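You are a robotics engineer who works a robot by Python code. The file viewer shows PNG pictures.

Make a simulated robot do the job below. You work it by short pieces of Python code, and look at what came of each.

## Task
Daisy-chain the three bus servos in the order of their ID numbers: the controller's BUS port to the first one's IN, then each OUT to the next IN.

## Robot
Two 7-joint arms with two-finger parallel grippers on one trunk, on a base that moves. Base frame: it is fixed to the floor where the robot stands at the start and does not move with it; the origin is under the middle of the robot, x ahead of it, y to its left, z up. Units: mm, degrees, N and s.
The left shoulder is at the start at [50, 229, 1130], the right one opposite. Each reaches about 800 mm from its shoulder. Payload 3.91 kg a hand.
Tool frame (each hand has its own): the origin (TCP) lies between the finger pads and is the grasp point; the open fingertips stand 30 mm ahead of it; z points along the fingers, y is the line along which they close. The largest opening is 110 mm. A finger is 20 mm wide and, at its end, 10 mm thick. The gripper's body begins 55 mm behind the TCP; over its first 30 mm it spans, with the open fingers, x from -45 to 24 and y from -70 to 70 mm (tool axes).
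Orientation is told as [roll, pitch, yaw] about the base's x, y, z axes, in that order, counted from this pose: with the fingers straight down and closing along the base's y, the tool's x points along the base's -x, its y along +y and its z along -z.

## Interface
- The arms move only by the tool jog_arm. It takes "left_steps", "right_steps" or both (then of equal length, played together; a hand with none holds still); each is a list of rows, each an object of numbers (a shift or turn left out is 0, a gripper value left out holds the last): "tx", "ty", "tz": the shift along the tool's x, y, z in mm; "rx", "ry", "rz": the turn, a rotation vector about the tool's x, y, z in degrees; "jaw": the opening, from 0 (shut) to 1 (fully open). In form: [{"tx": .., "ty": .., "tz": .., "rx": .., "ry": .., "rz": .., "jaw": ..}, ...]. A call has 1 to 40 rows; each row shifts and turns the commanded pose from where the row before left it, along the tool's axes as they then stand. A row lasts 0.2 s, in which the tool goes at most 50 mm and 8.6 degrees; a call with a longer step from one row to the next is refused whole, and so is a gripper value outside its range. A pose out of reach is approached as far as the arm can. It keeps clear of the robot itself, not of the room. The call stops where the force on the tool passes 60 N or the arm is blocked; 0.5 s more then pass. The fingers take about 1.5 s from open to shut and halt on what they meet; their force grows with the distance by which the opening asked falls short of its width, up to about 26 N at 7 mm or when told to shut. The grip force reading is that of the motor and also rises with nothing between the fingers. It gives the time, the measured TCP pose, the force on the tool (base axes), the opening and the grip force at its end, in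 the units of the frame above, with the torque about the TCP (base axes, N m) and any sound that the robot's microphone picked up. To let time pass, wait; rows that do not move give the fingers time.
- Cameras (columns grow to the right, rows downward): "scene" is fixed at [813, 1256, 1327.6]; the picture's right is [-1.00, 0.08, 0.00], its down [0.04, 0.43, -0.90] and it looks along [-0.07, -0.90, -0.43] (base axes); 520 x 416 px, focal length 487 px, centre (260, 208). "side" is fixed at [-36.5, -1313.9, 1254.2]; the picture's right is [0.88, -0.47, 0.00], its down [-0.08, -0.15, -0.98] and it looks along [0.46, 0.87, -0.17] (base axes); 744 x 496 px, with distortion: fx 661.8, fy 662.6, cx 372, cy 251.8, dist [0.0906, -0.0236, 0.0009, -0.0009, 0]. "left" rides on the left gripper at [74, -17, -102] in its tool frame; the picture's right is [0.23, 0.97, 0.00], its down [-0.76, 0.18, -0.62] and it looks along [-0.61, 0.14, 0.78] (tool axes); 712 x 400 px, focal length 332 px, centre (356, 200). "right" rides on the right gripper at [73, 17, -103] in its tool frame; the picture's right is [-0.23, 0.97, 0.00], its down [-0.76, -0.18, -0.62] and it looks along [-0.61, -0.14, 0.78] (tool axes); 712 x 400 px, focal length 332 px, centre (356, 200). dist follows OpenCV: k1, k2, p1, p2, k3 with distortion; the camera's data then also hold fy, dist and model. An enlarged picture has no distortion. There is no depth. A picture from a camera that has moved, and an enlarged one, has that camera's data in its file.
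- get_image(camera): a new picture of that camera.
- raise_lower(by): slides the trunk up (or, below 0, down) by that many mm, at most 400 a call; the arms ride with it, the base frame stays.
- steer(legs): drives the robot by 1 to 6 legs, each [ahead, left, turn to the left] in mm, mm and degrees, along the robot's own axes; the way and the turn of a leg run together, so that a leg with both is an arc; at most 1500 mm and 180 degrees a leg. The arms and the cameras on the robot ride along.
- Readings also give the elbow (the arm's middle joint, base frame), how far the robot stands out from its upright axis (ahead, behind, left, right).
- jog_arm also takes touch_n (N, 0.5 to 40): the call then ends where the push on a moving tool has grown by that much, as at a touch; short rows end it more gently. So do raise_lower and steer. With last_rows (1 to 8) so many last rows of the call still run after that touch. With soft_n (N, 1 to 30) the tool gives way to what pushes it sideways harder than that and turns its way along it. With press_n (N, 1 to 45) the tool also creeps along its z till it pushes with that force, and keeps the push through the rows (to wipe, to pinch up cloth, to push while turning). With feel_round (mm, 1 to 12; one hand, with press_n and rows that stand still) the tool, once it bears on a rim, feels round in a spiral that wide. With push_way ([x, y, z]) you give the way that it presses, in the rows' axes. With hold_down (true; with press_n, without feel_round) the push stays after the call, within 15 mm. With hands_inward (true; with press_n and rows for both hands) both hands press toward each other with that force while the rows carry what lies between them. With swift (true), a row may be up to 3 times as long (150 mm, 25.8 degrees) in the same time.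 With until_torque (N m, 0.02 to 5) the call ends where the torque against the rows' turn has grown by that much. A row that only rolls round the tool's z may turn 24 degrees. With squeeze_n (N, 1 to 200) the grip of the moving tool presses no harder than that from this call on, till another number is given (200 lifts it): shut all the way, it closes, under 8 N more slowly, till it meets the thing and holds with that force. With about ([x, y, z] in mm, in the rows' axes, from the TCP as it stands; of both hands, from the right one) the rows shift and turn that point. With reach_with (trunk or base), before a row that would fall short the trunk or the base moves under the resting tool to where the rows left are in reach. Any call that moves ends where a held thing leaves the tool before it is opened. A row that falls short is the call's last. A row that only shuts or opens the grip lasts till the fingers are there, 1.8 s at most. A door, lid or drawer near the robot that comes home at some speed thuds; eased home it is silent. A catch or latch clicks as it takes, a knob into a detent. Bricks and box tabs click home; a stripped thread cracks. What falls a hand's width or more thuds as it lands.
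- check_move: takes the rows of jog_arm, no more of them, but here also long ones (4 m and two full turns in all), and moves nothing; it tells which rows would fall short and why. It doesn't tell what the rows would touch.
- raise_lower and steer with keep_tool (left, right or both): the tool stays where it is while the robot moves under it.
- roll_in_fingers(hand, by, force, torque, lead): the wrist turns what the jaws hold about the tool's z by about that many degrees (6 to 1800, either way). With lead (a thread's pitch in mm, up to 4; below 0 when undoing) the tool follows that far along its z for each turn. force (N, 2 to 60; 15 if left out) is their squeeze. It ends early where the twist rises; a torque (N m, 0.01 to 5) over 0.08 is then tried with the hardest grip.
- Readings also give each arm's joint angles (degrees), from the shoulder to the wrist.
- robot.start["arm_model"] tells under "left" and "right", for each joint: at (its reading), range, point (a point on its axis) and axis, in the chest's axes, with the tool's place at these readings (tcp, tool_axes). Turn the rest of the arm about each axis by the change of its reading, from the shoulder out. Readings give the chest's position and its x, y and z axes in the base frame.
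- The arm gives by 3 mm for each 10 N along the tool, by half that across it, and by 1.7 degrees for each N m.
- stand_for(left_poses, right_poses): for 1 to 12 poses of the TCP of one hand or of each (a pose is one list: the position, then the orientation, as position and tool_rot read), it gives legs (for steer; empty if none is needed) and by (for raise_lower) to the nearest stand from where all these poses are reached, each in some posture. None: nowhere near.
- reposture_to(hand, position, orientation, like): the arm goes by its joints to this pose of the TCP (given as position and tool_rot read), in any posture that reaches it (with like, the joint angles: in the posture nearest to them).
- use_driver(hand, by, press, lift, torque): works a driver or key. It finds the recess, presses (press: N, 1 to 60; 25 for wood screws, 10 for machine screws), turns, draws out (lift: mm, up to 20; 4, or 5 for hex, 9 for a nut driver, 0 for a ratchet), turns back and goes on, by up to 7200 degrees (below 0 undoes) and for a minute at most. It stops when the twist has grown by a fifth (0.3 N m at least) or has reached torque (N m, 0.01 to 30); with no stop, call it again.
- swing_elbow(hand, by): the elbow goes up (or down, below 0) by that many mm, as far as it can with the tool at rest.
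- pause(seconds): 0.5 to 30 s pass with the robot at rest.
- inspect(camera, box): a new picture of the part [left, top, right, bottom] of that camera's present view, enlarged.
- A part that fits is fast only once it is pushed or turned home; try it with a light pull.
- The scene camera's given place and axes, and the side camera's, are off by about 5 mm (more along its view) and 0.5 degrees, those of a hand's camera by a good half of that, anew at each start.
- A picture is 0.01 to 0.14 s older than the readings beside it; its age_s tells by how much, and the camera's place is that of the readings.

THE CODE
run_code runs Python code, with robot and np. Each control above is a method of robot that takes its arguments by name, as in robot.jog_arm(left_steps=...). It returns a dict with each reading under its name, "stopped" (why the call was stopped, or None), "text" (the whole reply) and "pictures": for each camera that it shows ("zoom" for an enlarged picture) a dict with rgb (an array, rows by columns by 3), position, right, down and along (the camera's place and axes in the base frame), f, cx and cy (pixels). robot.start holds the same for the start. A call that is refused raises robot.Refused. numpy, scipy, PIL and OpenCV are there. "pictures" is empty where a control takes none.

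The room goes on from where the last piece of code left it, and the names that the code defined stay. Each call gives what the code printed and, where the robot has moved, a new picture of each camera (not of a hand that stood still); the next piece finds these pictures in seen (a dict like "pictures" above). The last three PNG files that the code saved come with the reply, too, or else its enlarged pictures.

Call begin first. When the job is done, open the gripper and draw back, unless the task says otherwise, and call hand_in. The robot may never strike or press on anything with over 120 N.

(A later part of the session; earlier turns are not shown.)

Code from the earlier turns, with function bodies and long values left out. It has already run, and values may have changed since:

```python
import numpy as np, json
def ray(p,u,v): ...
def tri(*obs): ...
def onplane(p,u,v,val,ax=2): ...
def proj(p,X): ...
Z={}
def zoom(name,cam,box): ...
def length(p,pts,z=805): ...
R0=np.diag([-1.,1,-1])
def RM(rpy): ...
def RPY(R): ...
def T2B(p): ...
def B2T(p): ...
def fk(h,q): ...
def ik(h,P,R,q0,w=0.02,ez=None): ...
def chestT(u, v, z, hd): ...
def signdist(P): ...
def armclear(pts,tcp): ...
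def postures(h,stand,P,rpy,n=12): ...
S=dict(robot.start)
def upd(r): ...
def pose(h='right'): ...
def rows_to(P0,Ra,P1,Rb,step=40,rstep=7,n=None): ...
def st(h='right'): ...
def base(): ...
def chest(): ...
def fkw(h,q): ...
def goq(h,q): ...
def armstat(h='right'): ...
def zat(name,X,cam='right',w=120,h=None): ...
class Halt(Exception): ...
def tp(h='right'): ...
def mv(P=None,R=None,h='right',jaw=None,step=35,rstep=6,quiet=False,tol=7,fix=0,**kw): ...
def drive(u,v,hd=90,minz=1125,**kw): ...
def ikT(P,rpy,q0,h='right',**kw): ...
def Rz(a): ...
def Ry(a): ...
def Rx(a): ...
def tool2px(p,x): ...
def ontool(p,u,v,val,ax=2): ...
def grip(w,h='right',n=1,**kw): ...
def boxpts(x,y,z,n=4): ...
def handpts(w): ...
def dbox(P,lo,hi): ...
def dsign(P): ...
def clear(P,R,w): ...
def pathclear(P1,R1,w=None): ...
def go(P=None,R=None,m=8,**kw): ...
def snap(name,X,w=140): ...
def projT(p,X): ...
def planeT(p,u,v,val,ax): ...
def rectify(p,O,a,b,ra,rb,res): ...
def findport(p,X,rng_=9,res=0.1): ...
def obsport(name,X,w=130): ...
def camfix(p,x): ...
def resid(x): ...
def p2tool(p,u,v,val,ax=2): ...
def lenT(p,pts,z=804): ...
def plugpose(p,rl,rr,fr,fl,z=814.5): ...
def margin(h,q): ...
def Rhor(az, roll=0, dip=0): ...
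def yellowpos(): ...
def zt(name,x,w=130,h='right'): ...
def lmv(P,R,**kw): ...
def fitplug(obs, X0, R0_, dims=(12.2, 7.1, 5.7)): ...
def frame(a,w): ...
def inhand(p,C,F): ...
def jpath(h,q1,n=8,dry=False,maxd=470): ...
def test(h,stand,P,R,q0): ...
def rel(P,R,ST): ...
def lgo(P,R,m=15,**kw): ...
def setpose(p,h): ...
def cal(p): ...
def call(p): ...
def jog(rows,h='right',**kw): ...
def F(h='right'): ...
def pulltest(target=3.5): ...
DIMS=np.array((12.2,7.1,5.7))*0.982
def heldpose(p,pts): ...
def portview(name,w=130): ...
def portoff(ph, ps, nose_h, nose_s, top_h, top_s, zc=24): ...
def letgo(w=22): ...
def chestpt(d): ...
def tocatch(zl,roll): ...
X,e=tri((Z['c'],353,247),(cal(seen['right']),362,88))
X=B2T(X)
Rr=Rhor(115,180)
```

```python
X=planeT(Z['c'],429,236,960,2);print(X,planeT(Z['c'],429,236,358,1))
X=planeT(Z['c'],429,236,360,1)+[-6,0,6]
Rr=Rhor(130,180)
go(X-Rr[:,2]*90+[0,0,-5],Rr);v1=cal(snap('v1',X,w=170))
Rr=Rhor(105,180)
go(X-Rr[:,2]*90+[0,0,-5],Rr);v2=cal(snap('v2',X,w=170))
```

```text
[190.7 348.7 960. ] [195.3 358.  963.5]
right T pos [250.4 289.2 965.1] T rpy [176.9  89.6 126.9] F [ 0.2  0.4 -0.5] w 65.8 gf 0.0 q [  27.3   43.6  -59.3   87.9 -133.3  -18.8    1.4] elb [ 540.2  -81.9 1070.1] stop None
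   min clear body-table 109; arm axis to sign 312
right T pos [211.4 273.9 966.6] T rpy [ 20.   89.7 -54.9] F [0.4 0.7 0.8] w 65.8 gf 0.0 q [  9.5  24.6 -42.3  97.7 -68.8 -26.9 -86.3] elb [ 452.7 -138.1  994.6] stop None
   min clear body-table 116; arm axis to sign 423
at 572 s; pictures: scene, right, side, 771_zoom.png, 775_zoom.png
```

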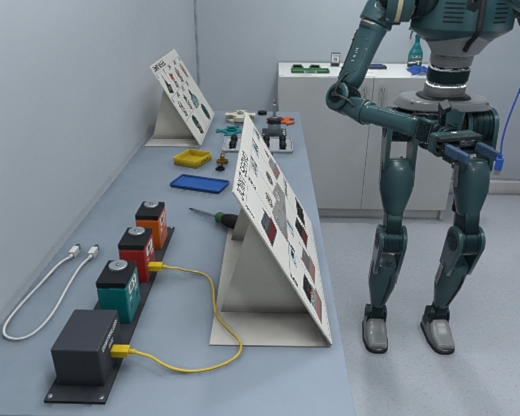

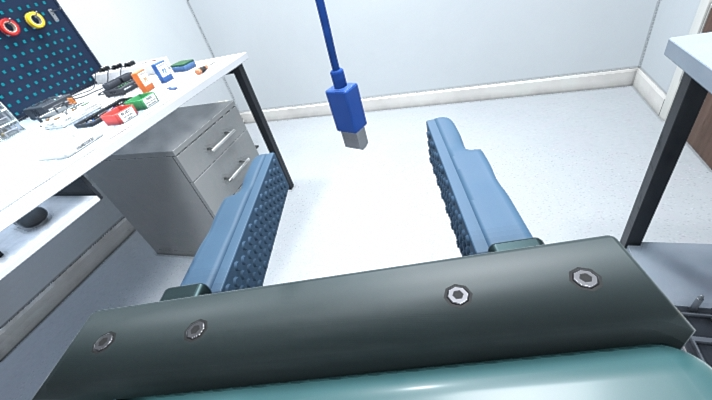

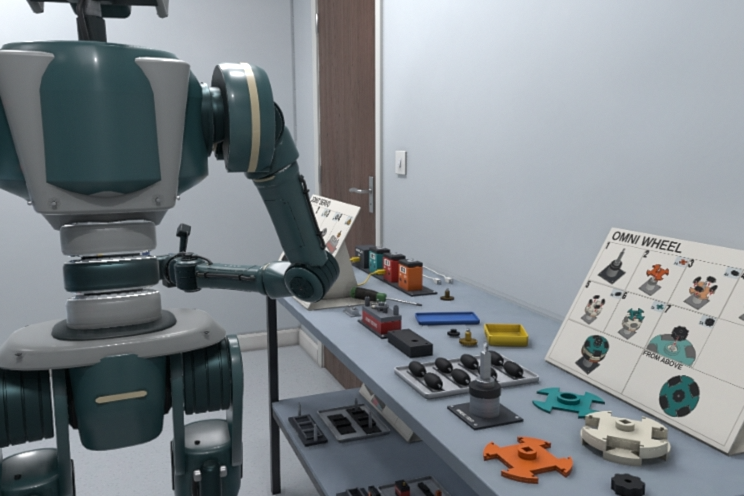

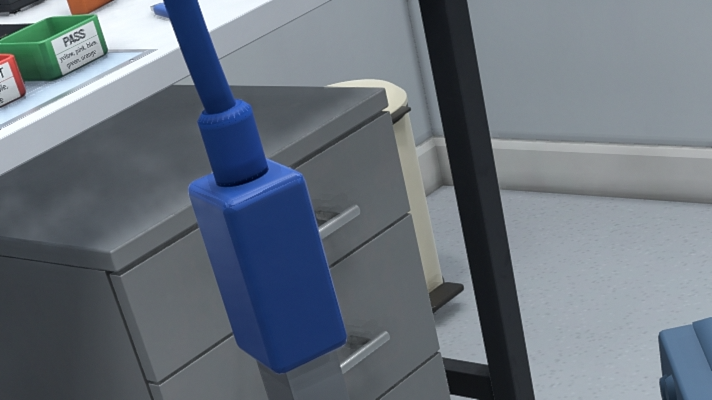

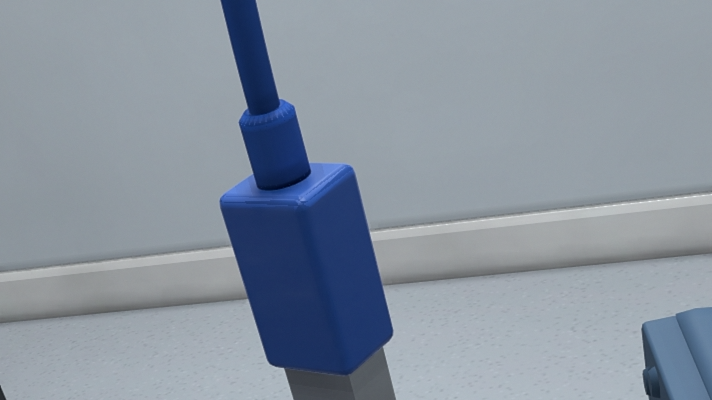

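```python
st('left'); st('right')
L1=[((-1,-1,1),(189,185)),((-1,1,1),(227,207)),((-1,1,-1),(303,175)),((1,-1,1),(238,345)),((1,1,1),(278,373)),((1,1,-1),(346,340))]
L2=[((-1,-1,1),(220,199)),((-1,1,1),(301,202)),((-1,1,-1),(353,166)),((1,-1,1),(271,365)),((1,1,1),(348,374)),((1,1,-1),(393,333))]
F0=frame(np.array([0,0,-1.]),np.array([np.cos(np.radians(-20)),np.sin(np.radians(-20)),0]))
C,F_=fitplug([(v1,L1),(v2,L2)],X,F0,dims=DIMS)
with np.printoptions(precision=2): print(F_,np.degrees(np.arctan2(-F_[1,2],-F_[0,2])))
Rg=np.column_stack([-F_[:,0],F_[:,1],-F_[:,2]])
for du in (0,100,160):
    q_,e=ikT(C+[du,0,0]+Rg@[3,0,-24],Rg,S['right_joint angles']);print(du,q_,round(e,1),B2T(fkw('right',q_)[2][3]))
```

```text
left T pos [ 190.   255.9 1354.2] T rpy [ 91.4 -85.3  10.4] F [-0.3  0.1 -0.8] w 7.0 gf 26.5 q [  77.5  -12.3  -65.1   92.5  -22.4 -108.    56.1] elb [ -40.4   93.7 1217.2] stop None
right T pos [211.4 273.9 966.6] T rpy [ 20.   89.7 -54.9] F [0.4 0.7 0.8] w 65.8 gf 0.0 q [  9.5  24.6 -42.3  97.7 -68.8 -26.9 -86.3] elb [ 452.7 -138.1  994.6] stop None
rms px 1.0 centre [188.3 349.1 969.9] off [-16.7   1.8]
[[ 0.02  0.93 -0.37]
 [ 0.   -0.37 -0.93]
 [-1.    0.02 -0.01]] 68.09678397510118
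0 [ 20.1  -4.7 -40.3  71.5 -81.4 -61.8 -90.6] 0.0 [298.4 -81.8 990.9]
100 [ 15.3   7.9 -34.4  83.2 -74.7 -54.9 -92.6] 0.0 [ 367.9 -104.2  981.5]
160 [ 13.3  15.3 -31.   86.9 -70.4 -51.  -91.6] 0.0 [ 408.7 -115.1  985.2]
at 572 s; pictures: none, as the robot has not moved
```

```python
go((290,215,960),Rhor(105,180))
lmv((220,255,1355),Rhor(60,5,0),rstep=3,step=5)
upd(robot.pause(seconds=15))
zoom('c','scene',[400,110,520,206]);
```

```text
right T pos [288.9 213.3 959.9] T rpy [ 15.4  89.9 -59.6] F [-0.1  0.3  0.2] w 65.8 gf 0.0 q [ -4.   38.1 -35.6 107.9 -80.4 -25.8 -69.9] elb [ 520.  -200.7 1023.6] stop None
   min clear body-table 112; arm axis to sign 405
left T pos [ 219.8  255.4 1353.8] T rpy [ 94.2 -84.8 -34.1] F [ 1.   0.7 -0.8] w 7.0 gf 25.7 q [ 71.2   3.2 -56.8 107.9   3.7 -69.9  47. ] elb [-122.3   92.5 1186.9] stop None
at 591 s; pictures: scene, right, left, side, 782_zoom.png
```

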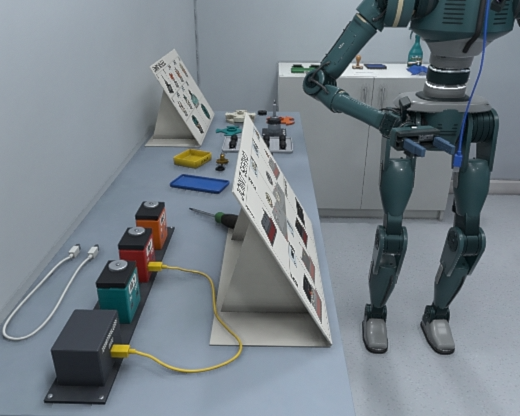

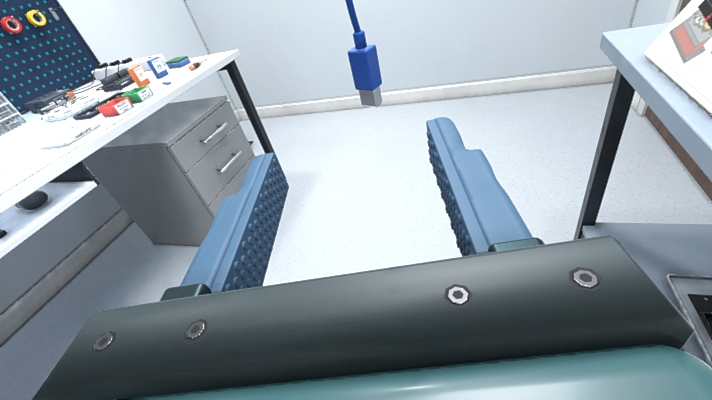

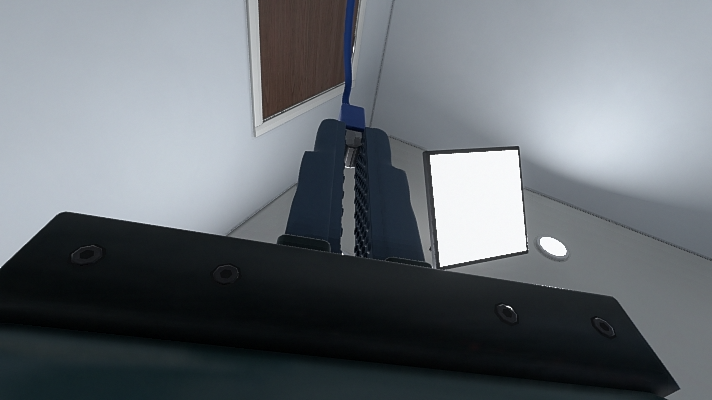

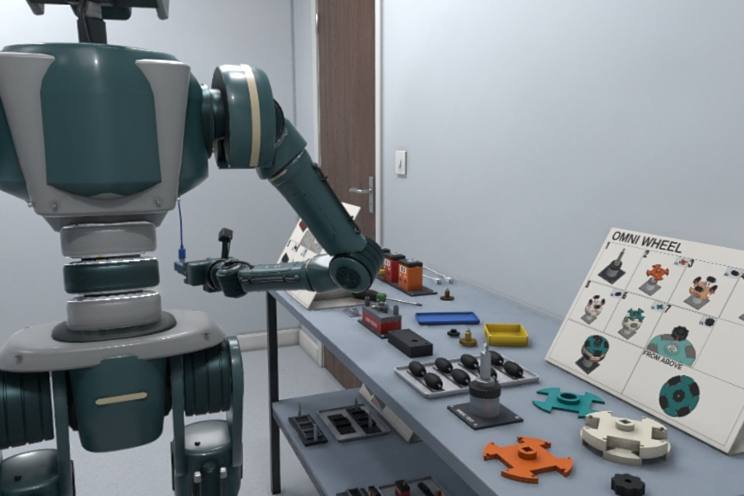

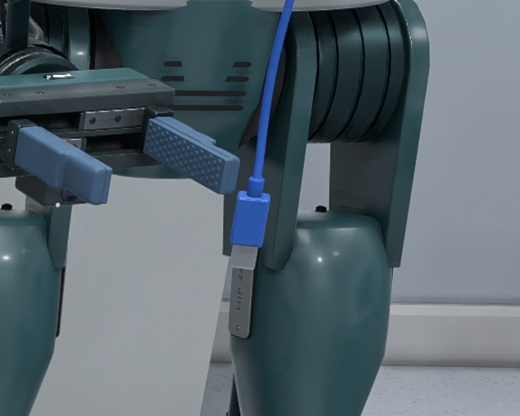

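```python
X,e=tri((Z['c'],251,220),(cal(seen['right']),365,68));X=B2T(X);print(X,e)
Rr=Rhor(102,180)
go(X-Rr[:,2]*85+[0,0,-3],Rr);v1=cal(snap('v1',X,w=160))
Rr=Rhor(70,180)
go(X-Rr[:,2]*80+[0,0,-3],Rr);v2=cal(snap('v2',X,w=160))
```

```text
[270.4 336.3 966.4] [4.7 4.7]
code22:25: UserWarning: Gimbal lock detected. Setting third angle to zero since it is not possible to uniquely determine all angles.
  if not quiet: st(h)
right T pos [289.6 252.7 963.8] T rpy [77.8 90.   0. ] F [-0.6  0.  -0.5] w 65.8 gf 0.0 q [  2.2  34.3 -35.7 103.3 -73.2 -25.5 -76.7] elb [ 501.5 -173.6 1010. ] stop None
   min clear body-table 112; arm axis to sign 387
right T pos [242.9 261.9 962. ] T rpy [104.8  89.9  -5.4] F [-0.1 -0.   0.5] w 65.8 gf 0.0 q [  5.8   6.8 -37.8  92.4 -79.3 -58.4 -93.5] elb [ 362.  -153.1  965.5] stop None
   min clear body-table 115; arm axis to sign 486
at 594 s; pictures: scene, right, side, 787_zoom.png, 791_zoom.png
```

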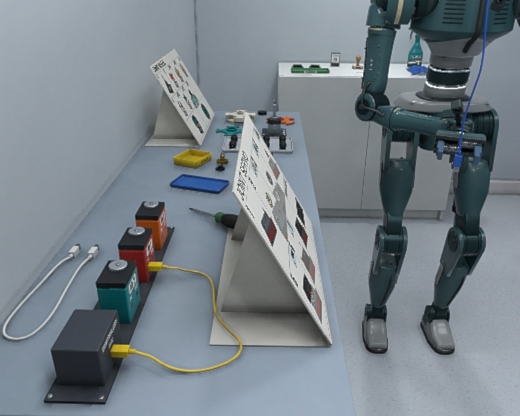

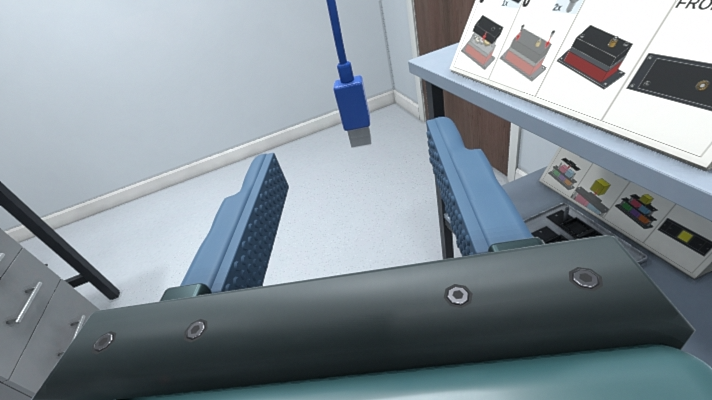

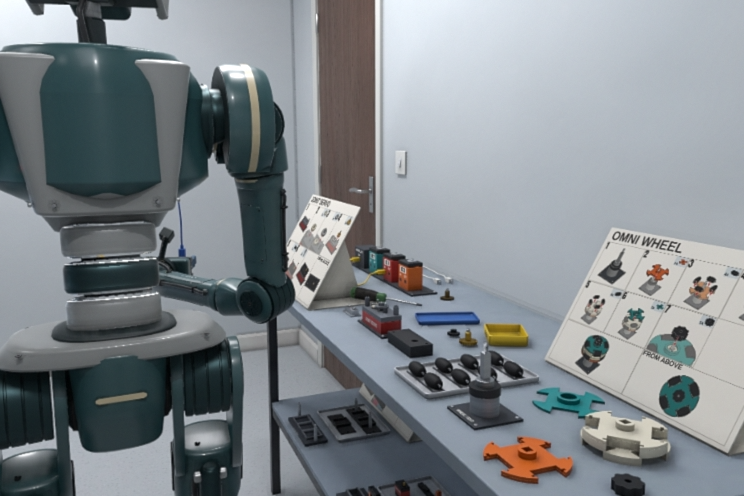

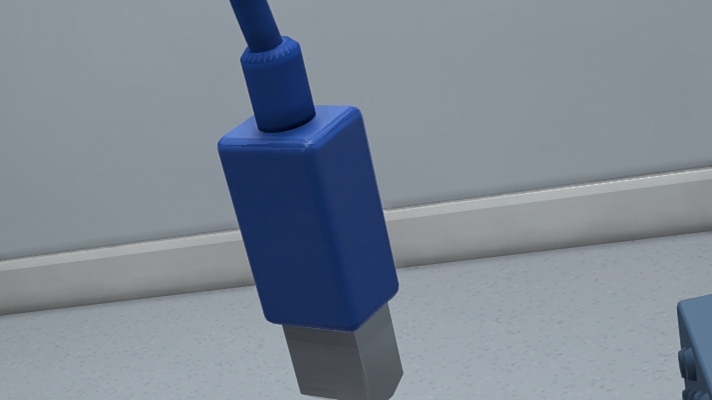

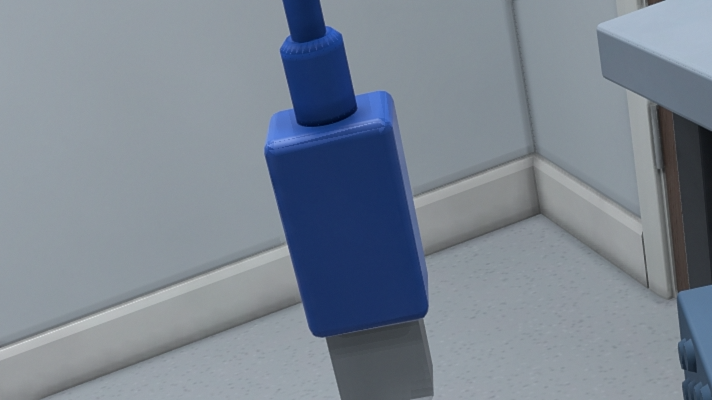

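```python
L1=[((-1,-1,1),(218,143)),((-1,1,1),(310,146)),((-1,1,-1),(358,108)),((1,-1,1),(268,321)),((1,1,1),(356,330)),((1,1,-1),(398,289))]
L2=[((-1,-1,-1),(273,114)),((-1,-1,1),(265,149)),((-1,1,1),(388,125)),((-1,1,-1),(389,92)),((1,-1,1),(314,336)),((1,1,1),(427,315))]
C,F_=fitplug([(v1,L1),(v2,L2)],X,F0,dims=DIMS)
with np.printoptions(precision=2): print(F_,np.degrees(np.arctan2(-F_[1,2],-F_[0,2])))
Rg=np.column_stack([-F_[:,0],F_[:,1],-F_[:,2]])
go(C+Rg@[3,0,-24-25],Rg,jaw=0.36,fix=1)
go(C+Rg@[3,0,-24],Rg,step=8,fix=1)
v4=cal(zt('v4',(-3,0,24),w=150));zat('c',C+[6,0,-6],cam='scene',w=75);
```

```text
rms px 1.2 centre [270.4 329.9 970.4] off [-11.9  -4.4]
[[-0.01  0.93 -0.36]
 [ 0.01 -0.36 -0.93]
 [-1.   -0.01 -0.01]] 69.15210260535827
right T pos [254.6 284.9 971.9] T rpy [-135.4   88.8  114. ] F [ 0.3  0.8 -0.9] w 39.8 gf 0.0 q [  8.8   6.9 -36.1  90.5 -77.9 -56.9 -93. ] elb [ 361.3 -137.6  967.6] stop None
   min clear body-table 114; arm axis to sign 470
right T pos [261.4 308.2 974. ] T rpy [-135.1   89.   113.7] F [ 0.1 -1.1 -0.4] w 39.8 gf 0.0 q [ 12.2   6.4 -34.8  86.5 -76.8 -55.5 -92.2] elb [ 358.6 -118.7  973.8] stop None
   min clear body-table 120; arm axis to sign 455
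at 597 s; pictures: scene, right, side, 800_zoom.png, 802_zoom.png
```

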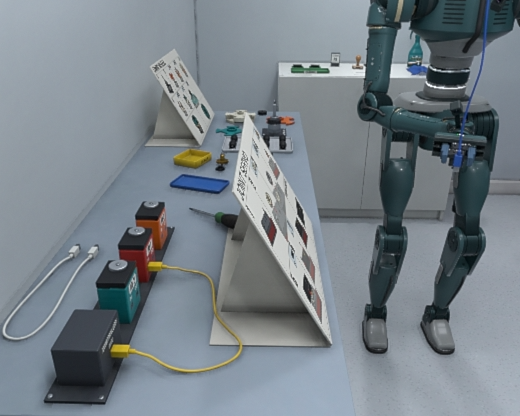

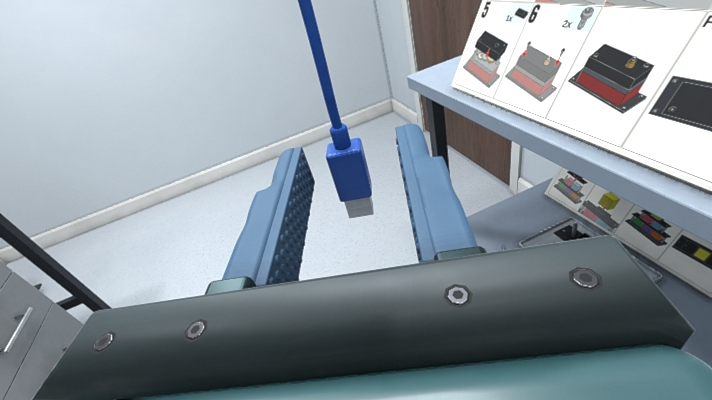

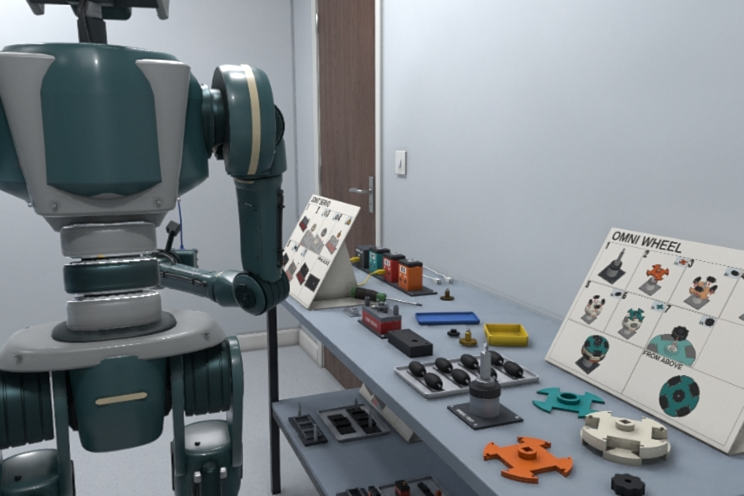

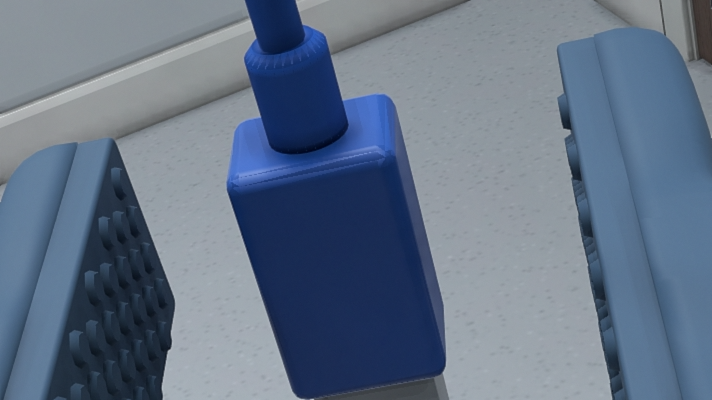

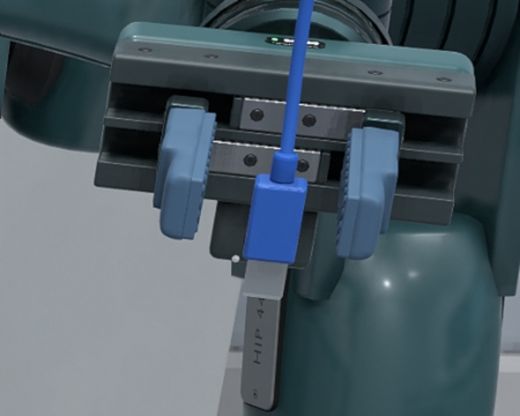

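```python
heldpose(v4,[(236,122),(228,186),(388,155),(390,96),(298,397),(444,371)])
grip(22);grip(0,n=3)
if not 13<S['right_gripper_width']<15: raise Halt('grip')
zt('v5',(-8,0,24),w=170)
lmv((190,270,1230),Rhor(60,45,0),step=15,rstep=4)
go((310,260,955),Rhor(112,180),rstep=5)
q1,e=ikT((380,220,1080),(0,0,-70),[79,60,-84,108,-96,88,35])
jpath('right',q1,maxd=360)
```

```text
rms px 1.7 centre [270.1 329.6 971. ] off []
in hand [-2.1 -1.7 22.3] axis [-1.0, 0.001, 0.01] pitch 0.5
right T pos [261.2 308.3 974.1] T rpy [-135.    89.   113.8] F [ 0.6  0.6 -0.1] w 21.8 gf 0.0 q [ 12.2   6.4 -34.8  86.4 -76.8 -55.5 -92.2] elb [ 358.6 -118.7  973.8] stop None
right T pos [261.2 308.3 974. ] T rpy [-134.9   89.   113.8] F [-0.9 -0.6  0.2] w 13.7 gf 26.1 q [ 12.2   6.4 -34.8  86.4 -76.8 -55.5 -92.2] elb [ 358.6 -118.7  973.8] stop None
left T pos [ 190.1  268.9 1232.2] T rpy [ 89.7 -45.  -29.9] F [ 0.6  0.7 -0.8] w 7.0 gf 25.9 q [ 68.7  17.7 -76.6 111.   -8.8 -59.5  29.7] elb [-198.5   77.6 1168.1] stop None
right T pos [312.2 260.6 954.5] T rpy [ 54.   89.9 -14. ] F [ 0.1 -0.1  0.1] w 13.7 gf 26.3 q [  6.3  42.7 -39.2  97.7 -98.8 -18.8 -42.3] elb [ 535.  -155.9 1041. ] stop None
   min clear body-table 107; arm axis to sign 338
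[  17.8   45.4  -47.6   97.6 -100.2   -6.9  -30.5]
[ 21.4  43.3 -43.8  98.5 -98.1  12.4 -28.1]
[ 29.2  44.  -46.2  98.7 -99.6  28.8 -19.1]
[ 36.7  44.8 -48.8  98.4 -99.9  43.8 -11. ]
[  44.8   46.1  -51.6   99.2 -101.3   59.7   -1.1]
[  51.7   47.7  -54.    99.2 -101.9   74.2    6.3]
[  58.9   49.4  -56.1   99.8 -102.4   89.3   15.3]
[  65.6   51.   -58.2  100.1 -102.9  104.3   23.6]
at 613 s; pictures: scene, right, left, side, 807_zoom.png
```

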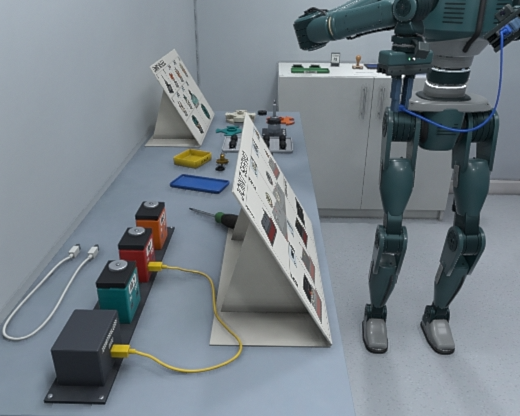

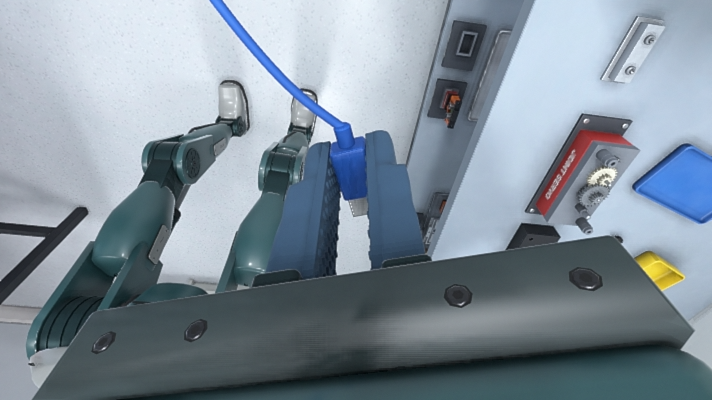

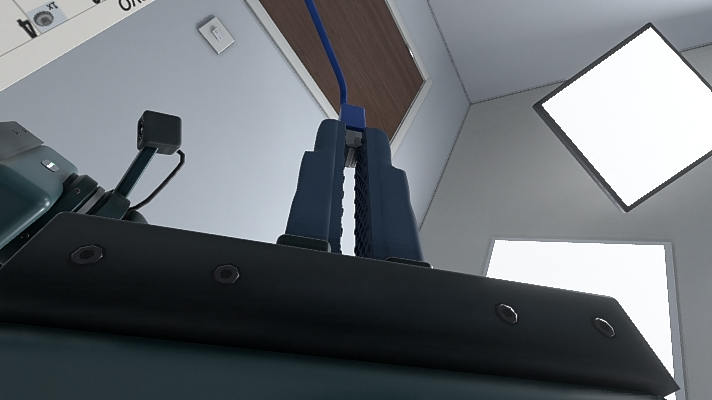

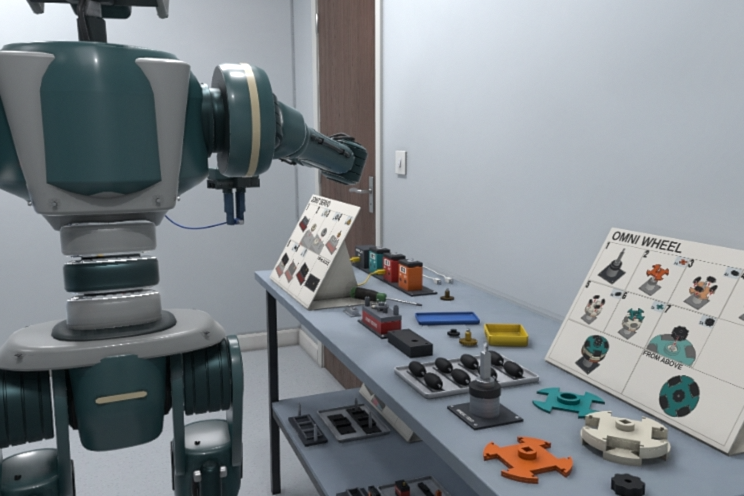

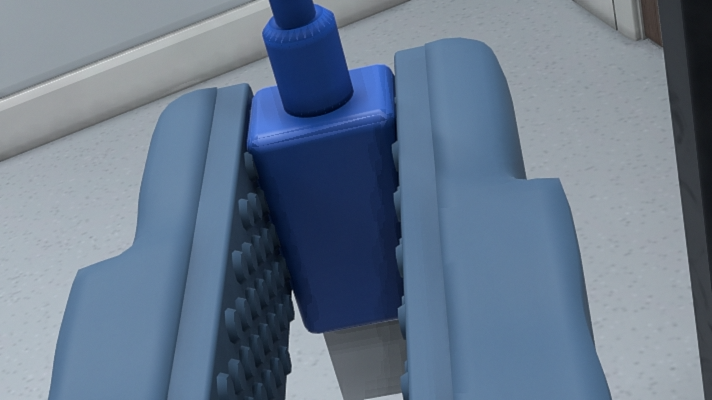

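```python
ST0=(260,560,1277,60)
def span():
    P,R=tp();Pl,Rl_=tp('left');return np.linalg.norm(P+R@[20,0,24]-Pl-Rl_[:,2]*69)
lmv(*rel((570,870,1300),Rhor(25,80),ST0),step=20);print(span())
go(*rel((810,730,1130),(0,0,0),ST0),rstep=6);print(span())
go(*rel((865,750,1262),Ry(-48)@R0,ST0),rstep=5);print(span())
ST=(275,400,1277,60)
test('right',ST,(882,518,856),(0,0,0),[75,70,-110,80,-80,50,-100])
test('right',ST,(882,672,856),(0,0,0),[75,70,-110,80,-80,50,-100])
test('right',ST,(725,610,1148),(0,0,-160),[85,50,-80,80,-90,100,80])
test('left',ST,(680,592,1125),Rhor(20,90),[55,0,-80,100,-20,-50,0]);
```

```text
left T pos [ 221.4  172.6 1298. ] T rpy [ 89.8 -10.1 -35. ] F [-0.2  0.4 -1. ] w 7.0 gf 25.6 q [ 87.7  13.  -83.4 123.8   3.3 -75.5   3.4] elb [-173.   102.8 1265.7] stop None
267.98642339306923
right T pos [ 500.2  172.  1133.1] T rpy [-0.3 -0.3 30.4] F [ 0.  -0.4 -0.4] w 13.7 gf 26.2 q [ 68.2  71.2 -54.9 103.1 -93.9 105.8 -90.7] elb [ 623.4  -87.5 1243.7] stop None
   min clear body-sign 246; arm axis to sign 370
299.8219914291937
right T pos [ 539.6  219.8 1260.1] T rpy [ -0.1 -48.   29.8] F [ 0.1 -0.3 -0.1] w 13.7 gf 26.0 q [  89.    65.9  -68.7  111.9 -134.3  115.7  -93.3] elb [ 612.   -57.2 1288.1] stop None
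   min clear fing-sign 246; arm axis to sign 437
290.41523035492065
right (882, 518, 856) q [  74.6   68.2 -114.1   82.1  -91.    51.3 -104.5] err 0.0 elbow [ 804.3  296.7 1234.1] sign 134
right (882, 672, 856) q [  73.7   41.3 -110.    52.8  -80.8   58.2 -108.9] err 0.0 elbow [ 780.   435.8 1201.6] sign 117
right (725, 610, 1148) q [ 88.1  63.8 -76.1 113.9 -85.8 101.5  90.4] err 0.0 elbow [ 809.   327.8 1276.8] sign 209
left (680, 592, 1125) q [ 52.   -9.3 -92.4  98.4 -32.7 -65.9  -9.8] err 0.0 elbow [ 281.5  728.9 1090.2] sign 225
at 621 s; pictures: scene, right, left, side
```

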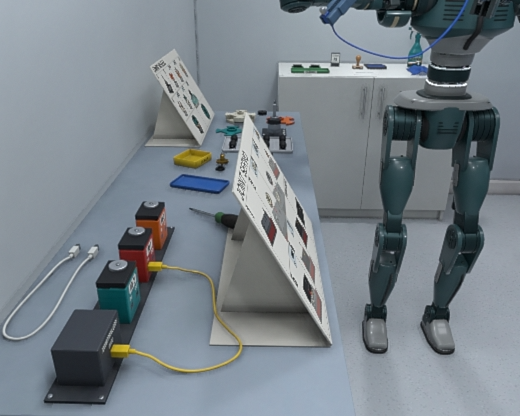

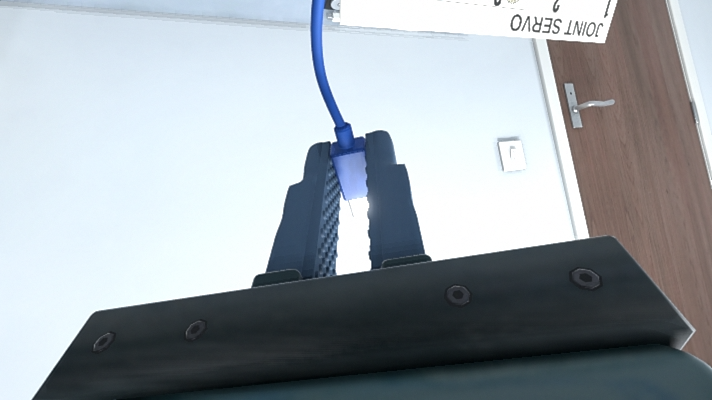

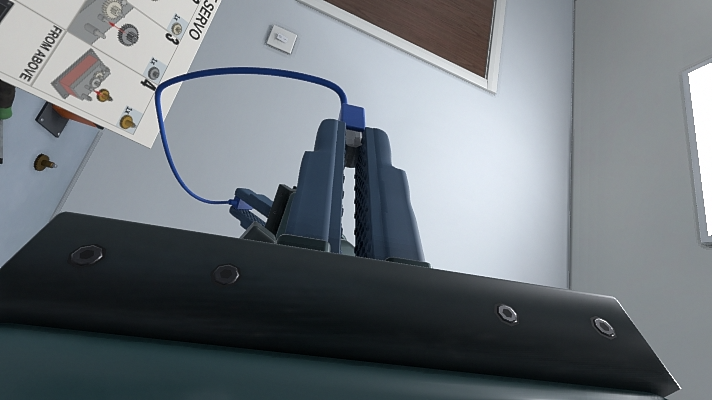

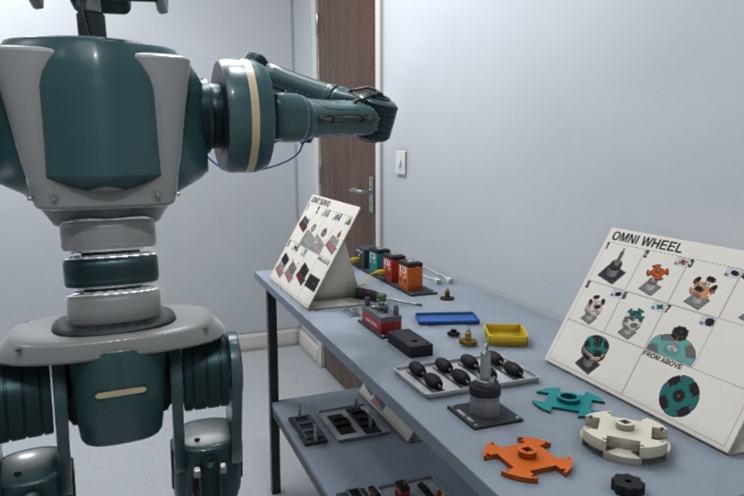

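```python
drive(100,400)
drive(100,400,60)
drive(270,400,60)
lgo((670,630,1280),Rhor(20,90),step=15);print(span())
go((862,530,1135),(0,0,0),rstep=5,step=15);print(span())
r=upd(robot.swing_elbow(hand='right',by=40));st()
lgo((678,592,1140),Rhor(20,90),step=15);print(span())
P,R=tp();k0=zat('k0',P+R@[-5,0,22]+[6,0,-4],cam='scene',w=70)
print([projT(k0,P+R@np.array(x,float))[0] for x in [(-10,17,30),(10,17,30),(-30,6,24),(-15,6,24)]])
```

```text
base T [ 99.5 399.6] hd 89.8 chest [  96.7  401.2 1281.4] travel [-502.0, 1.0] out [507.0, 295.0, 340.0, 572.0]
right T pos [ 530.3  870.8 1260.5] T rpy [ -0.1 -48.1  29.5] F [-0.8 -0.6 -0.9] w 13.7 gf 26.5 q [  89.1   65.9  -68.6  111.8 -134.2  115.6  -93.3] elb [ 601.2  595.1 1285.9] stop None
base T [ 93.6 400.6] hd 60.5 chest [  96.4  401.4 1281.4] travel [-502.0, 1.0] out [507.0, 295.0, 341.0, 572.0]
right T pos [ 705.3  594.8 1259.9] T rpy [ -0.2 -48.    0. ] F [ 0.3 -0.3  0. ] w 13.7 gf 25.9 q [  89.    65.9  -68.6  111.8 -134.2  115.7  -93.3] elb [ 630.6  322.  1287. ] stop None
base T [275.5 400. ] hd 60.2 chest [ 273.8  400.1 1281.8] travel [-502.0, 1.0] out [507.0, 295.0, 340.0, 573.0]
right T pos [ 882.3  592.6 1260. ] T rpy [ -0.2 -48.   -0.1] F [ 0.  -0.1  0.4] w 13.7 gf 26.0 q [  89.1   65.9  -68.6  111.8 -134.2  115.6  -93.3] elb [ 810.3  319.2 1288.2] stop None
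left T pos [ 668.   629.6 1279.1] T rpy [ 90.   -0.2 -70.2] F [ 0.4 -0.5 -0.4] w 7.0 gf 26.0 q [ 88.2  -6.2 -89.7 108.1  -1.2 -73.7  -0.9] elb [ 299.6  796.8 1273.4] stop None
   left clear 169 arm 318
172.4013024297733
right T pos [ 863.8  530.7 1133.7] T rpy [ 0.2  0.1 -0.1] F [ 0.8 -0.3  0.7] w 13.7 gf 26.2 q [ 73.5  80.3 -63.9 101.2 -90.7  99.8 -99.3] elb [ 796.1  241.6 1270.8] stop None
   min clear fing-sign 129; arm axis to sign 214
236.35305561682216
right T pos [ 863.   530.3 1134.3] T rpy [ 0.1  0.  -0.1] F [0.1 0.2 0.4] w 13.7 gf 25.9 q [ 115.    80.5 -110.6  101.2  -85.3   93.1  -99.5] elb [ 792.3  238.1 1306.1] stop None
left T pos [ 678.6  591.  1140.4] T rpy [ 90.4   0.3 -69.7] F [-0.1 -0.9  0.1] w 7.0 gf 25.7 q [  74.7  -13.4 -105.6   99.5  -19.2  -76.5    9. ] elb [ 318.   761.4 1193.3] stop None
   left clear 61 arm 232
134.52891023789016
[array([250.3, 243.3]), array([339.2, 243.9]), array([170.7, 203.5]), array([236.7, 203.9])]
at 638 s; pictures: scene, right, left, side, 847_zoom.png
```

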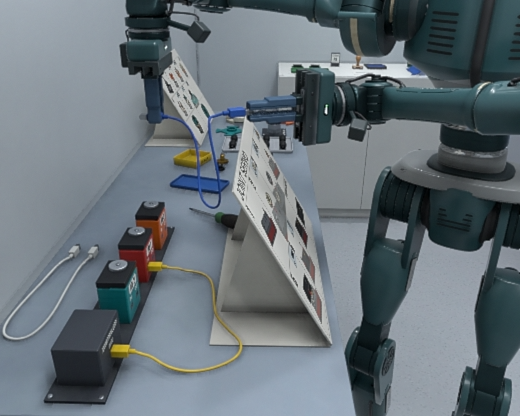

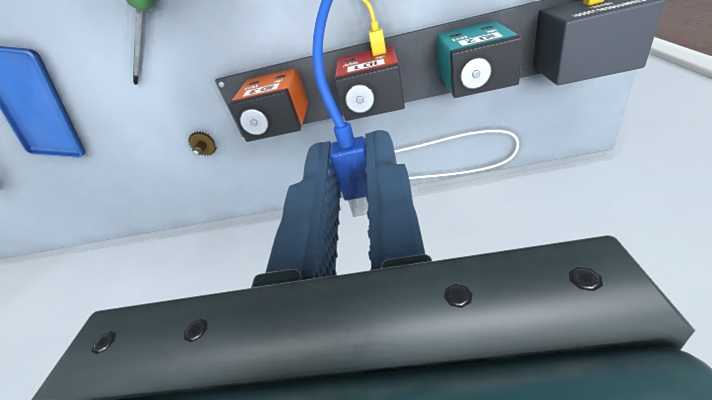

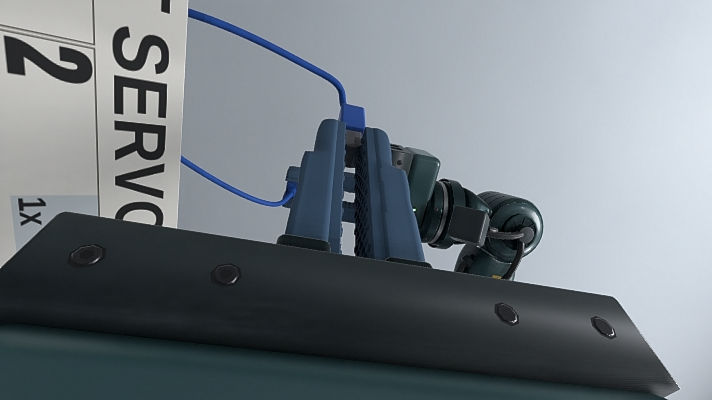

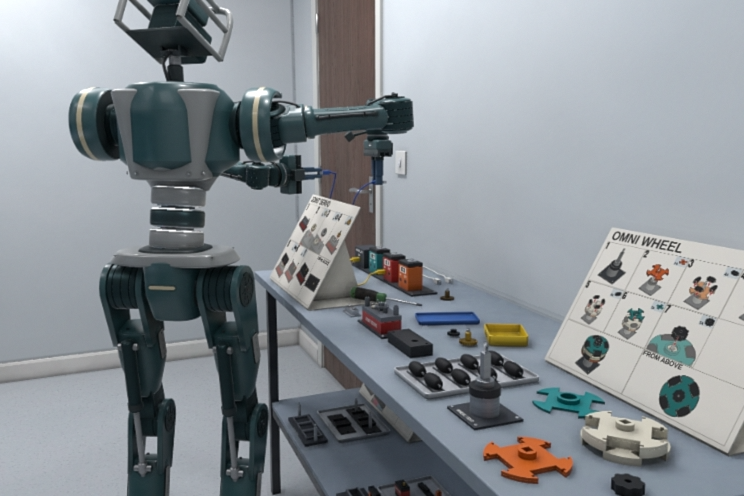

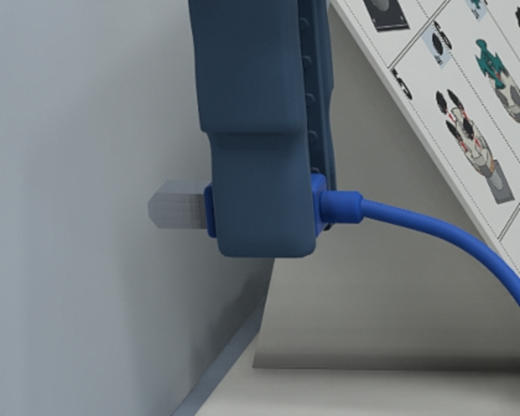

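```python
lgo((688,600,1125),Rhor(20,90),step=10)
go((860,516,980),(0,0,-0.7),step=15)
go((856,516,890),(0,0,-0.7),step=10);print(span())
go((856,517,855),(0,0,-0.7),step=5,m=3,touch_n=3);print(span(),F('left'))
k1=cal(zt('k1',(-32,0,24),w=130));k2=zat('k2',(890,518,828),cam='scene',w=70)
```

```text
left T pos [ 688.4  602.9 1125.2] T rpy [ 89.5   0.  -70.2] F [ 0.9 -0.3 -0.7] w 7.0 gf 26.4 q [  73.6  -12.9 -106.4   96.3  -20.3  -72.8   10.7] elb [ 315.8  759.4 1185.5] stop None
   left clear 44 arm 217
right T pos [861.3 515.6 980.9] T rpy [ 0.   0.  -0.6] F [ 0.5  0.7 -0.1] w 13.7 gf 26.1 q [  97.6   80.1 -117.9  100.5  -92.5   69.6  -98.6] elb [ 796.7  243.6 1276.8] stop None
   min clear cam-sign 27; arm axis to sign 168
right T pos [855.2 517.2 888.8] T rpy [-0.1  0.1 -0.6] F [0.4 0.4 0. ] w 13.7 gf 26.3 q [  83.3   72.8 -119.6   92.8  -94.4   54.3  -97.1] elb [ 802.1  279.3 1258. ] stop None
   min clear cam-sign 25; arm axis to sign 126
293.33938265215846
right T pos [856.2 515.6 855. ] T rpy [-0.   0.1 -0.6] F [ 0.  -1.2 -0.1] w 13.7 gf 26.0 q [  78.4   69.2 -120.1   88.3  -93.9   49.1  -97.5] elb [ 804.8  293.8 1243.9] stop None
   min clear body-servos 13; arm axis to sign 118
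324.32520527046955 [ 0.4 -0.5 -0.9]
at 646 s; pictures: scene, right, left, side, 858_zoom.png, 860_zoom.png
```

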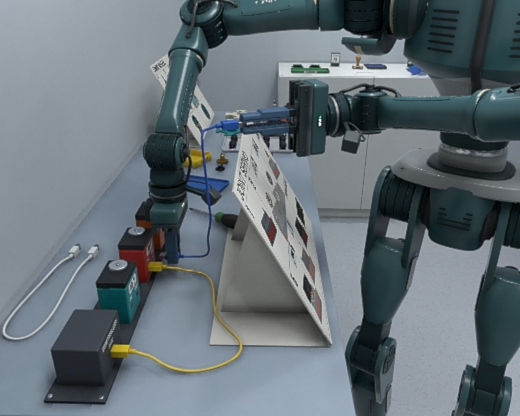

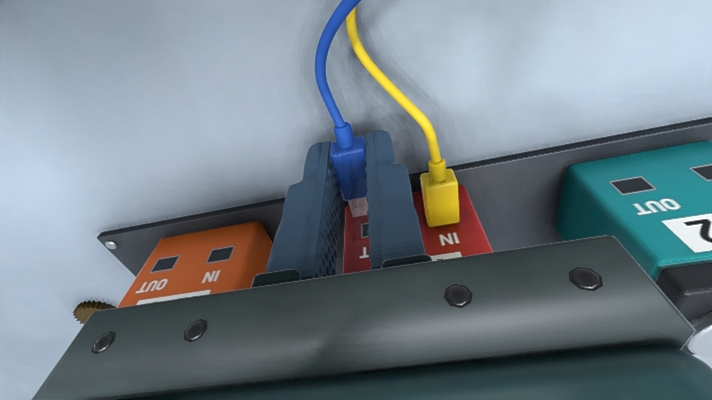

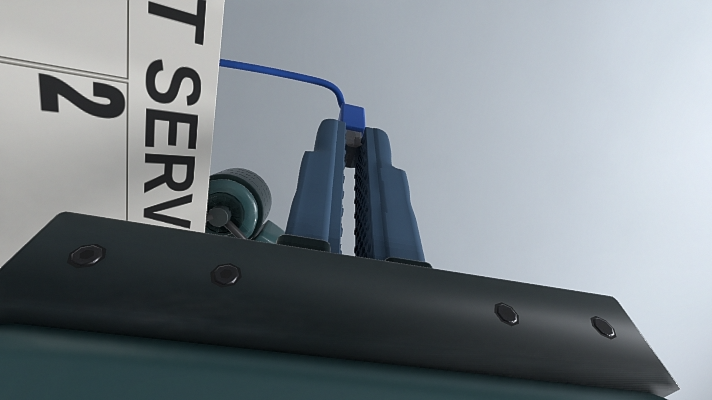

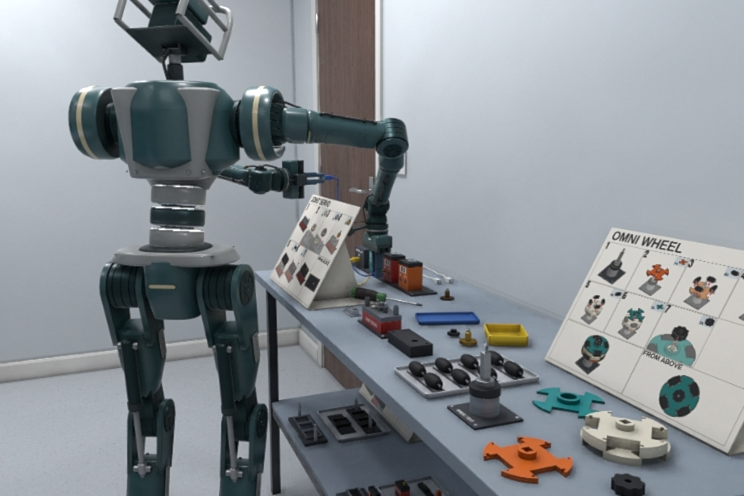

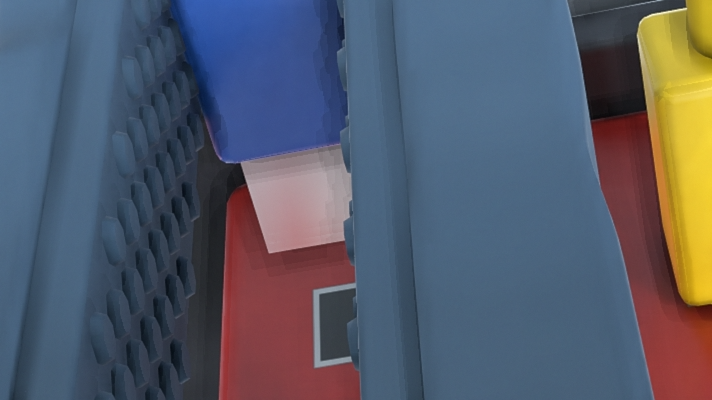

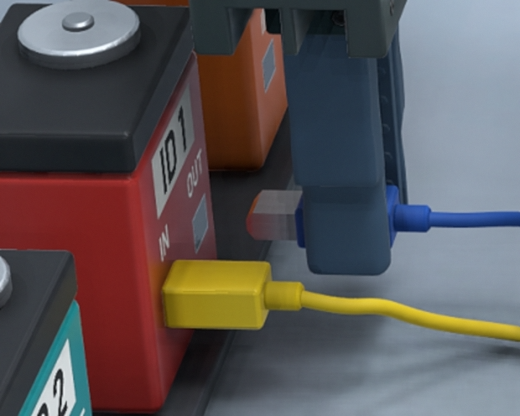

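```python
d=portoff(k1,k2,(268,253),(261,190),(314,368),(204,193),22.6)
dx=d[0]+8
jog([{'tx':float(dx/3),'ty':float(d[1]/3),'tz':float(d[2]/3)}]*3+[{},{}])
k1=cal(zt('k1',(-30,0,24),w=120));k2=zat('k2',(890,518,828),cam='scene',w=70)
```

```text
nose corner [-25.8  -5.8  18.5] port corner [897.4 511.5 836.9] [-41.   -5.   19.2] err [0.1 0.1] => move in tool [-15.1   2.2   2. ]
right T pos [862.8 518.3 853.8] T rpy [ 0.   0.  -0.6] F [-0.3 -0.1 -0.5] w 13.7 gf 26.1 q [  77.9   68.5 -119.7   86.3  -92.5   48.9  -99.2] elb [ 803.8  296.9 1242.8] stop None
["right joints allow a turn about the tool's z of: [270.0, -70.0]", 'stops so far: 1']
at 648 s; pictures: scene, right, side, 864_zoom.png, 866_zoom.png
```

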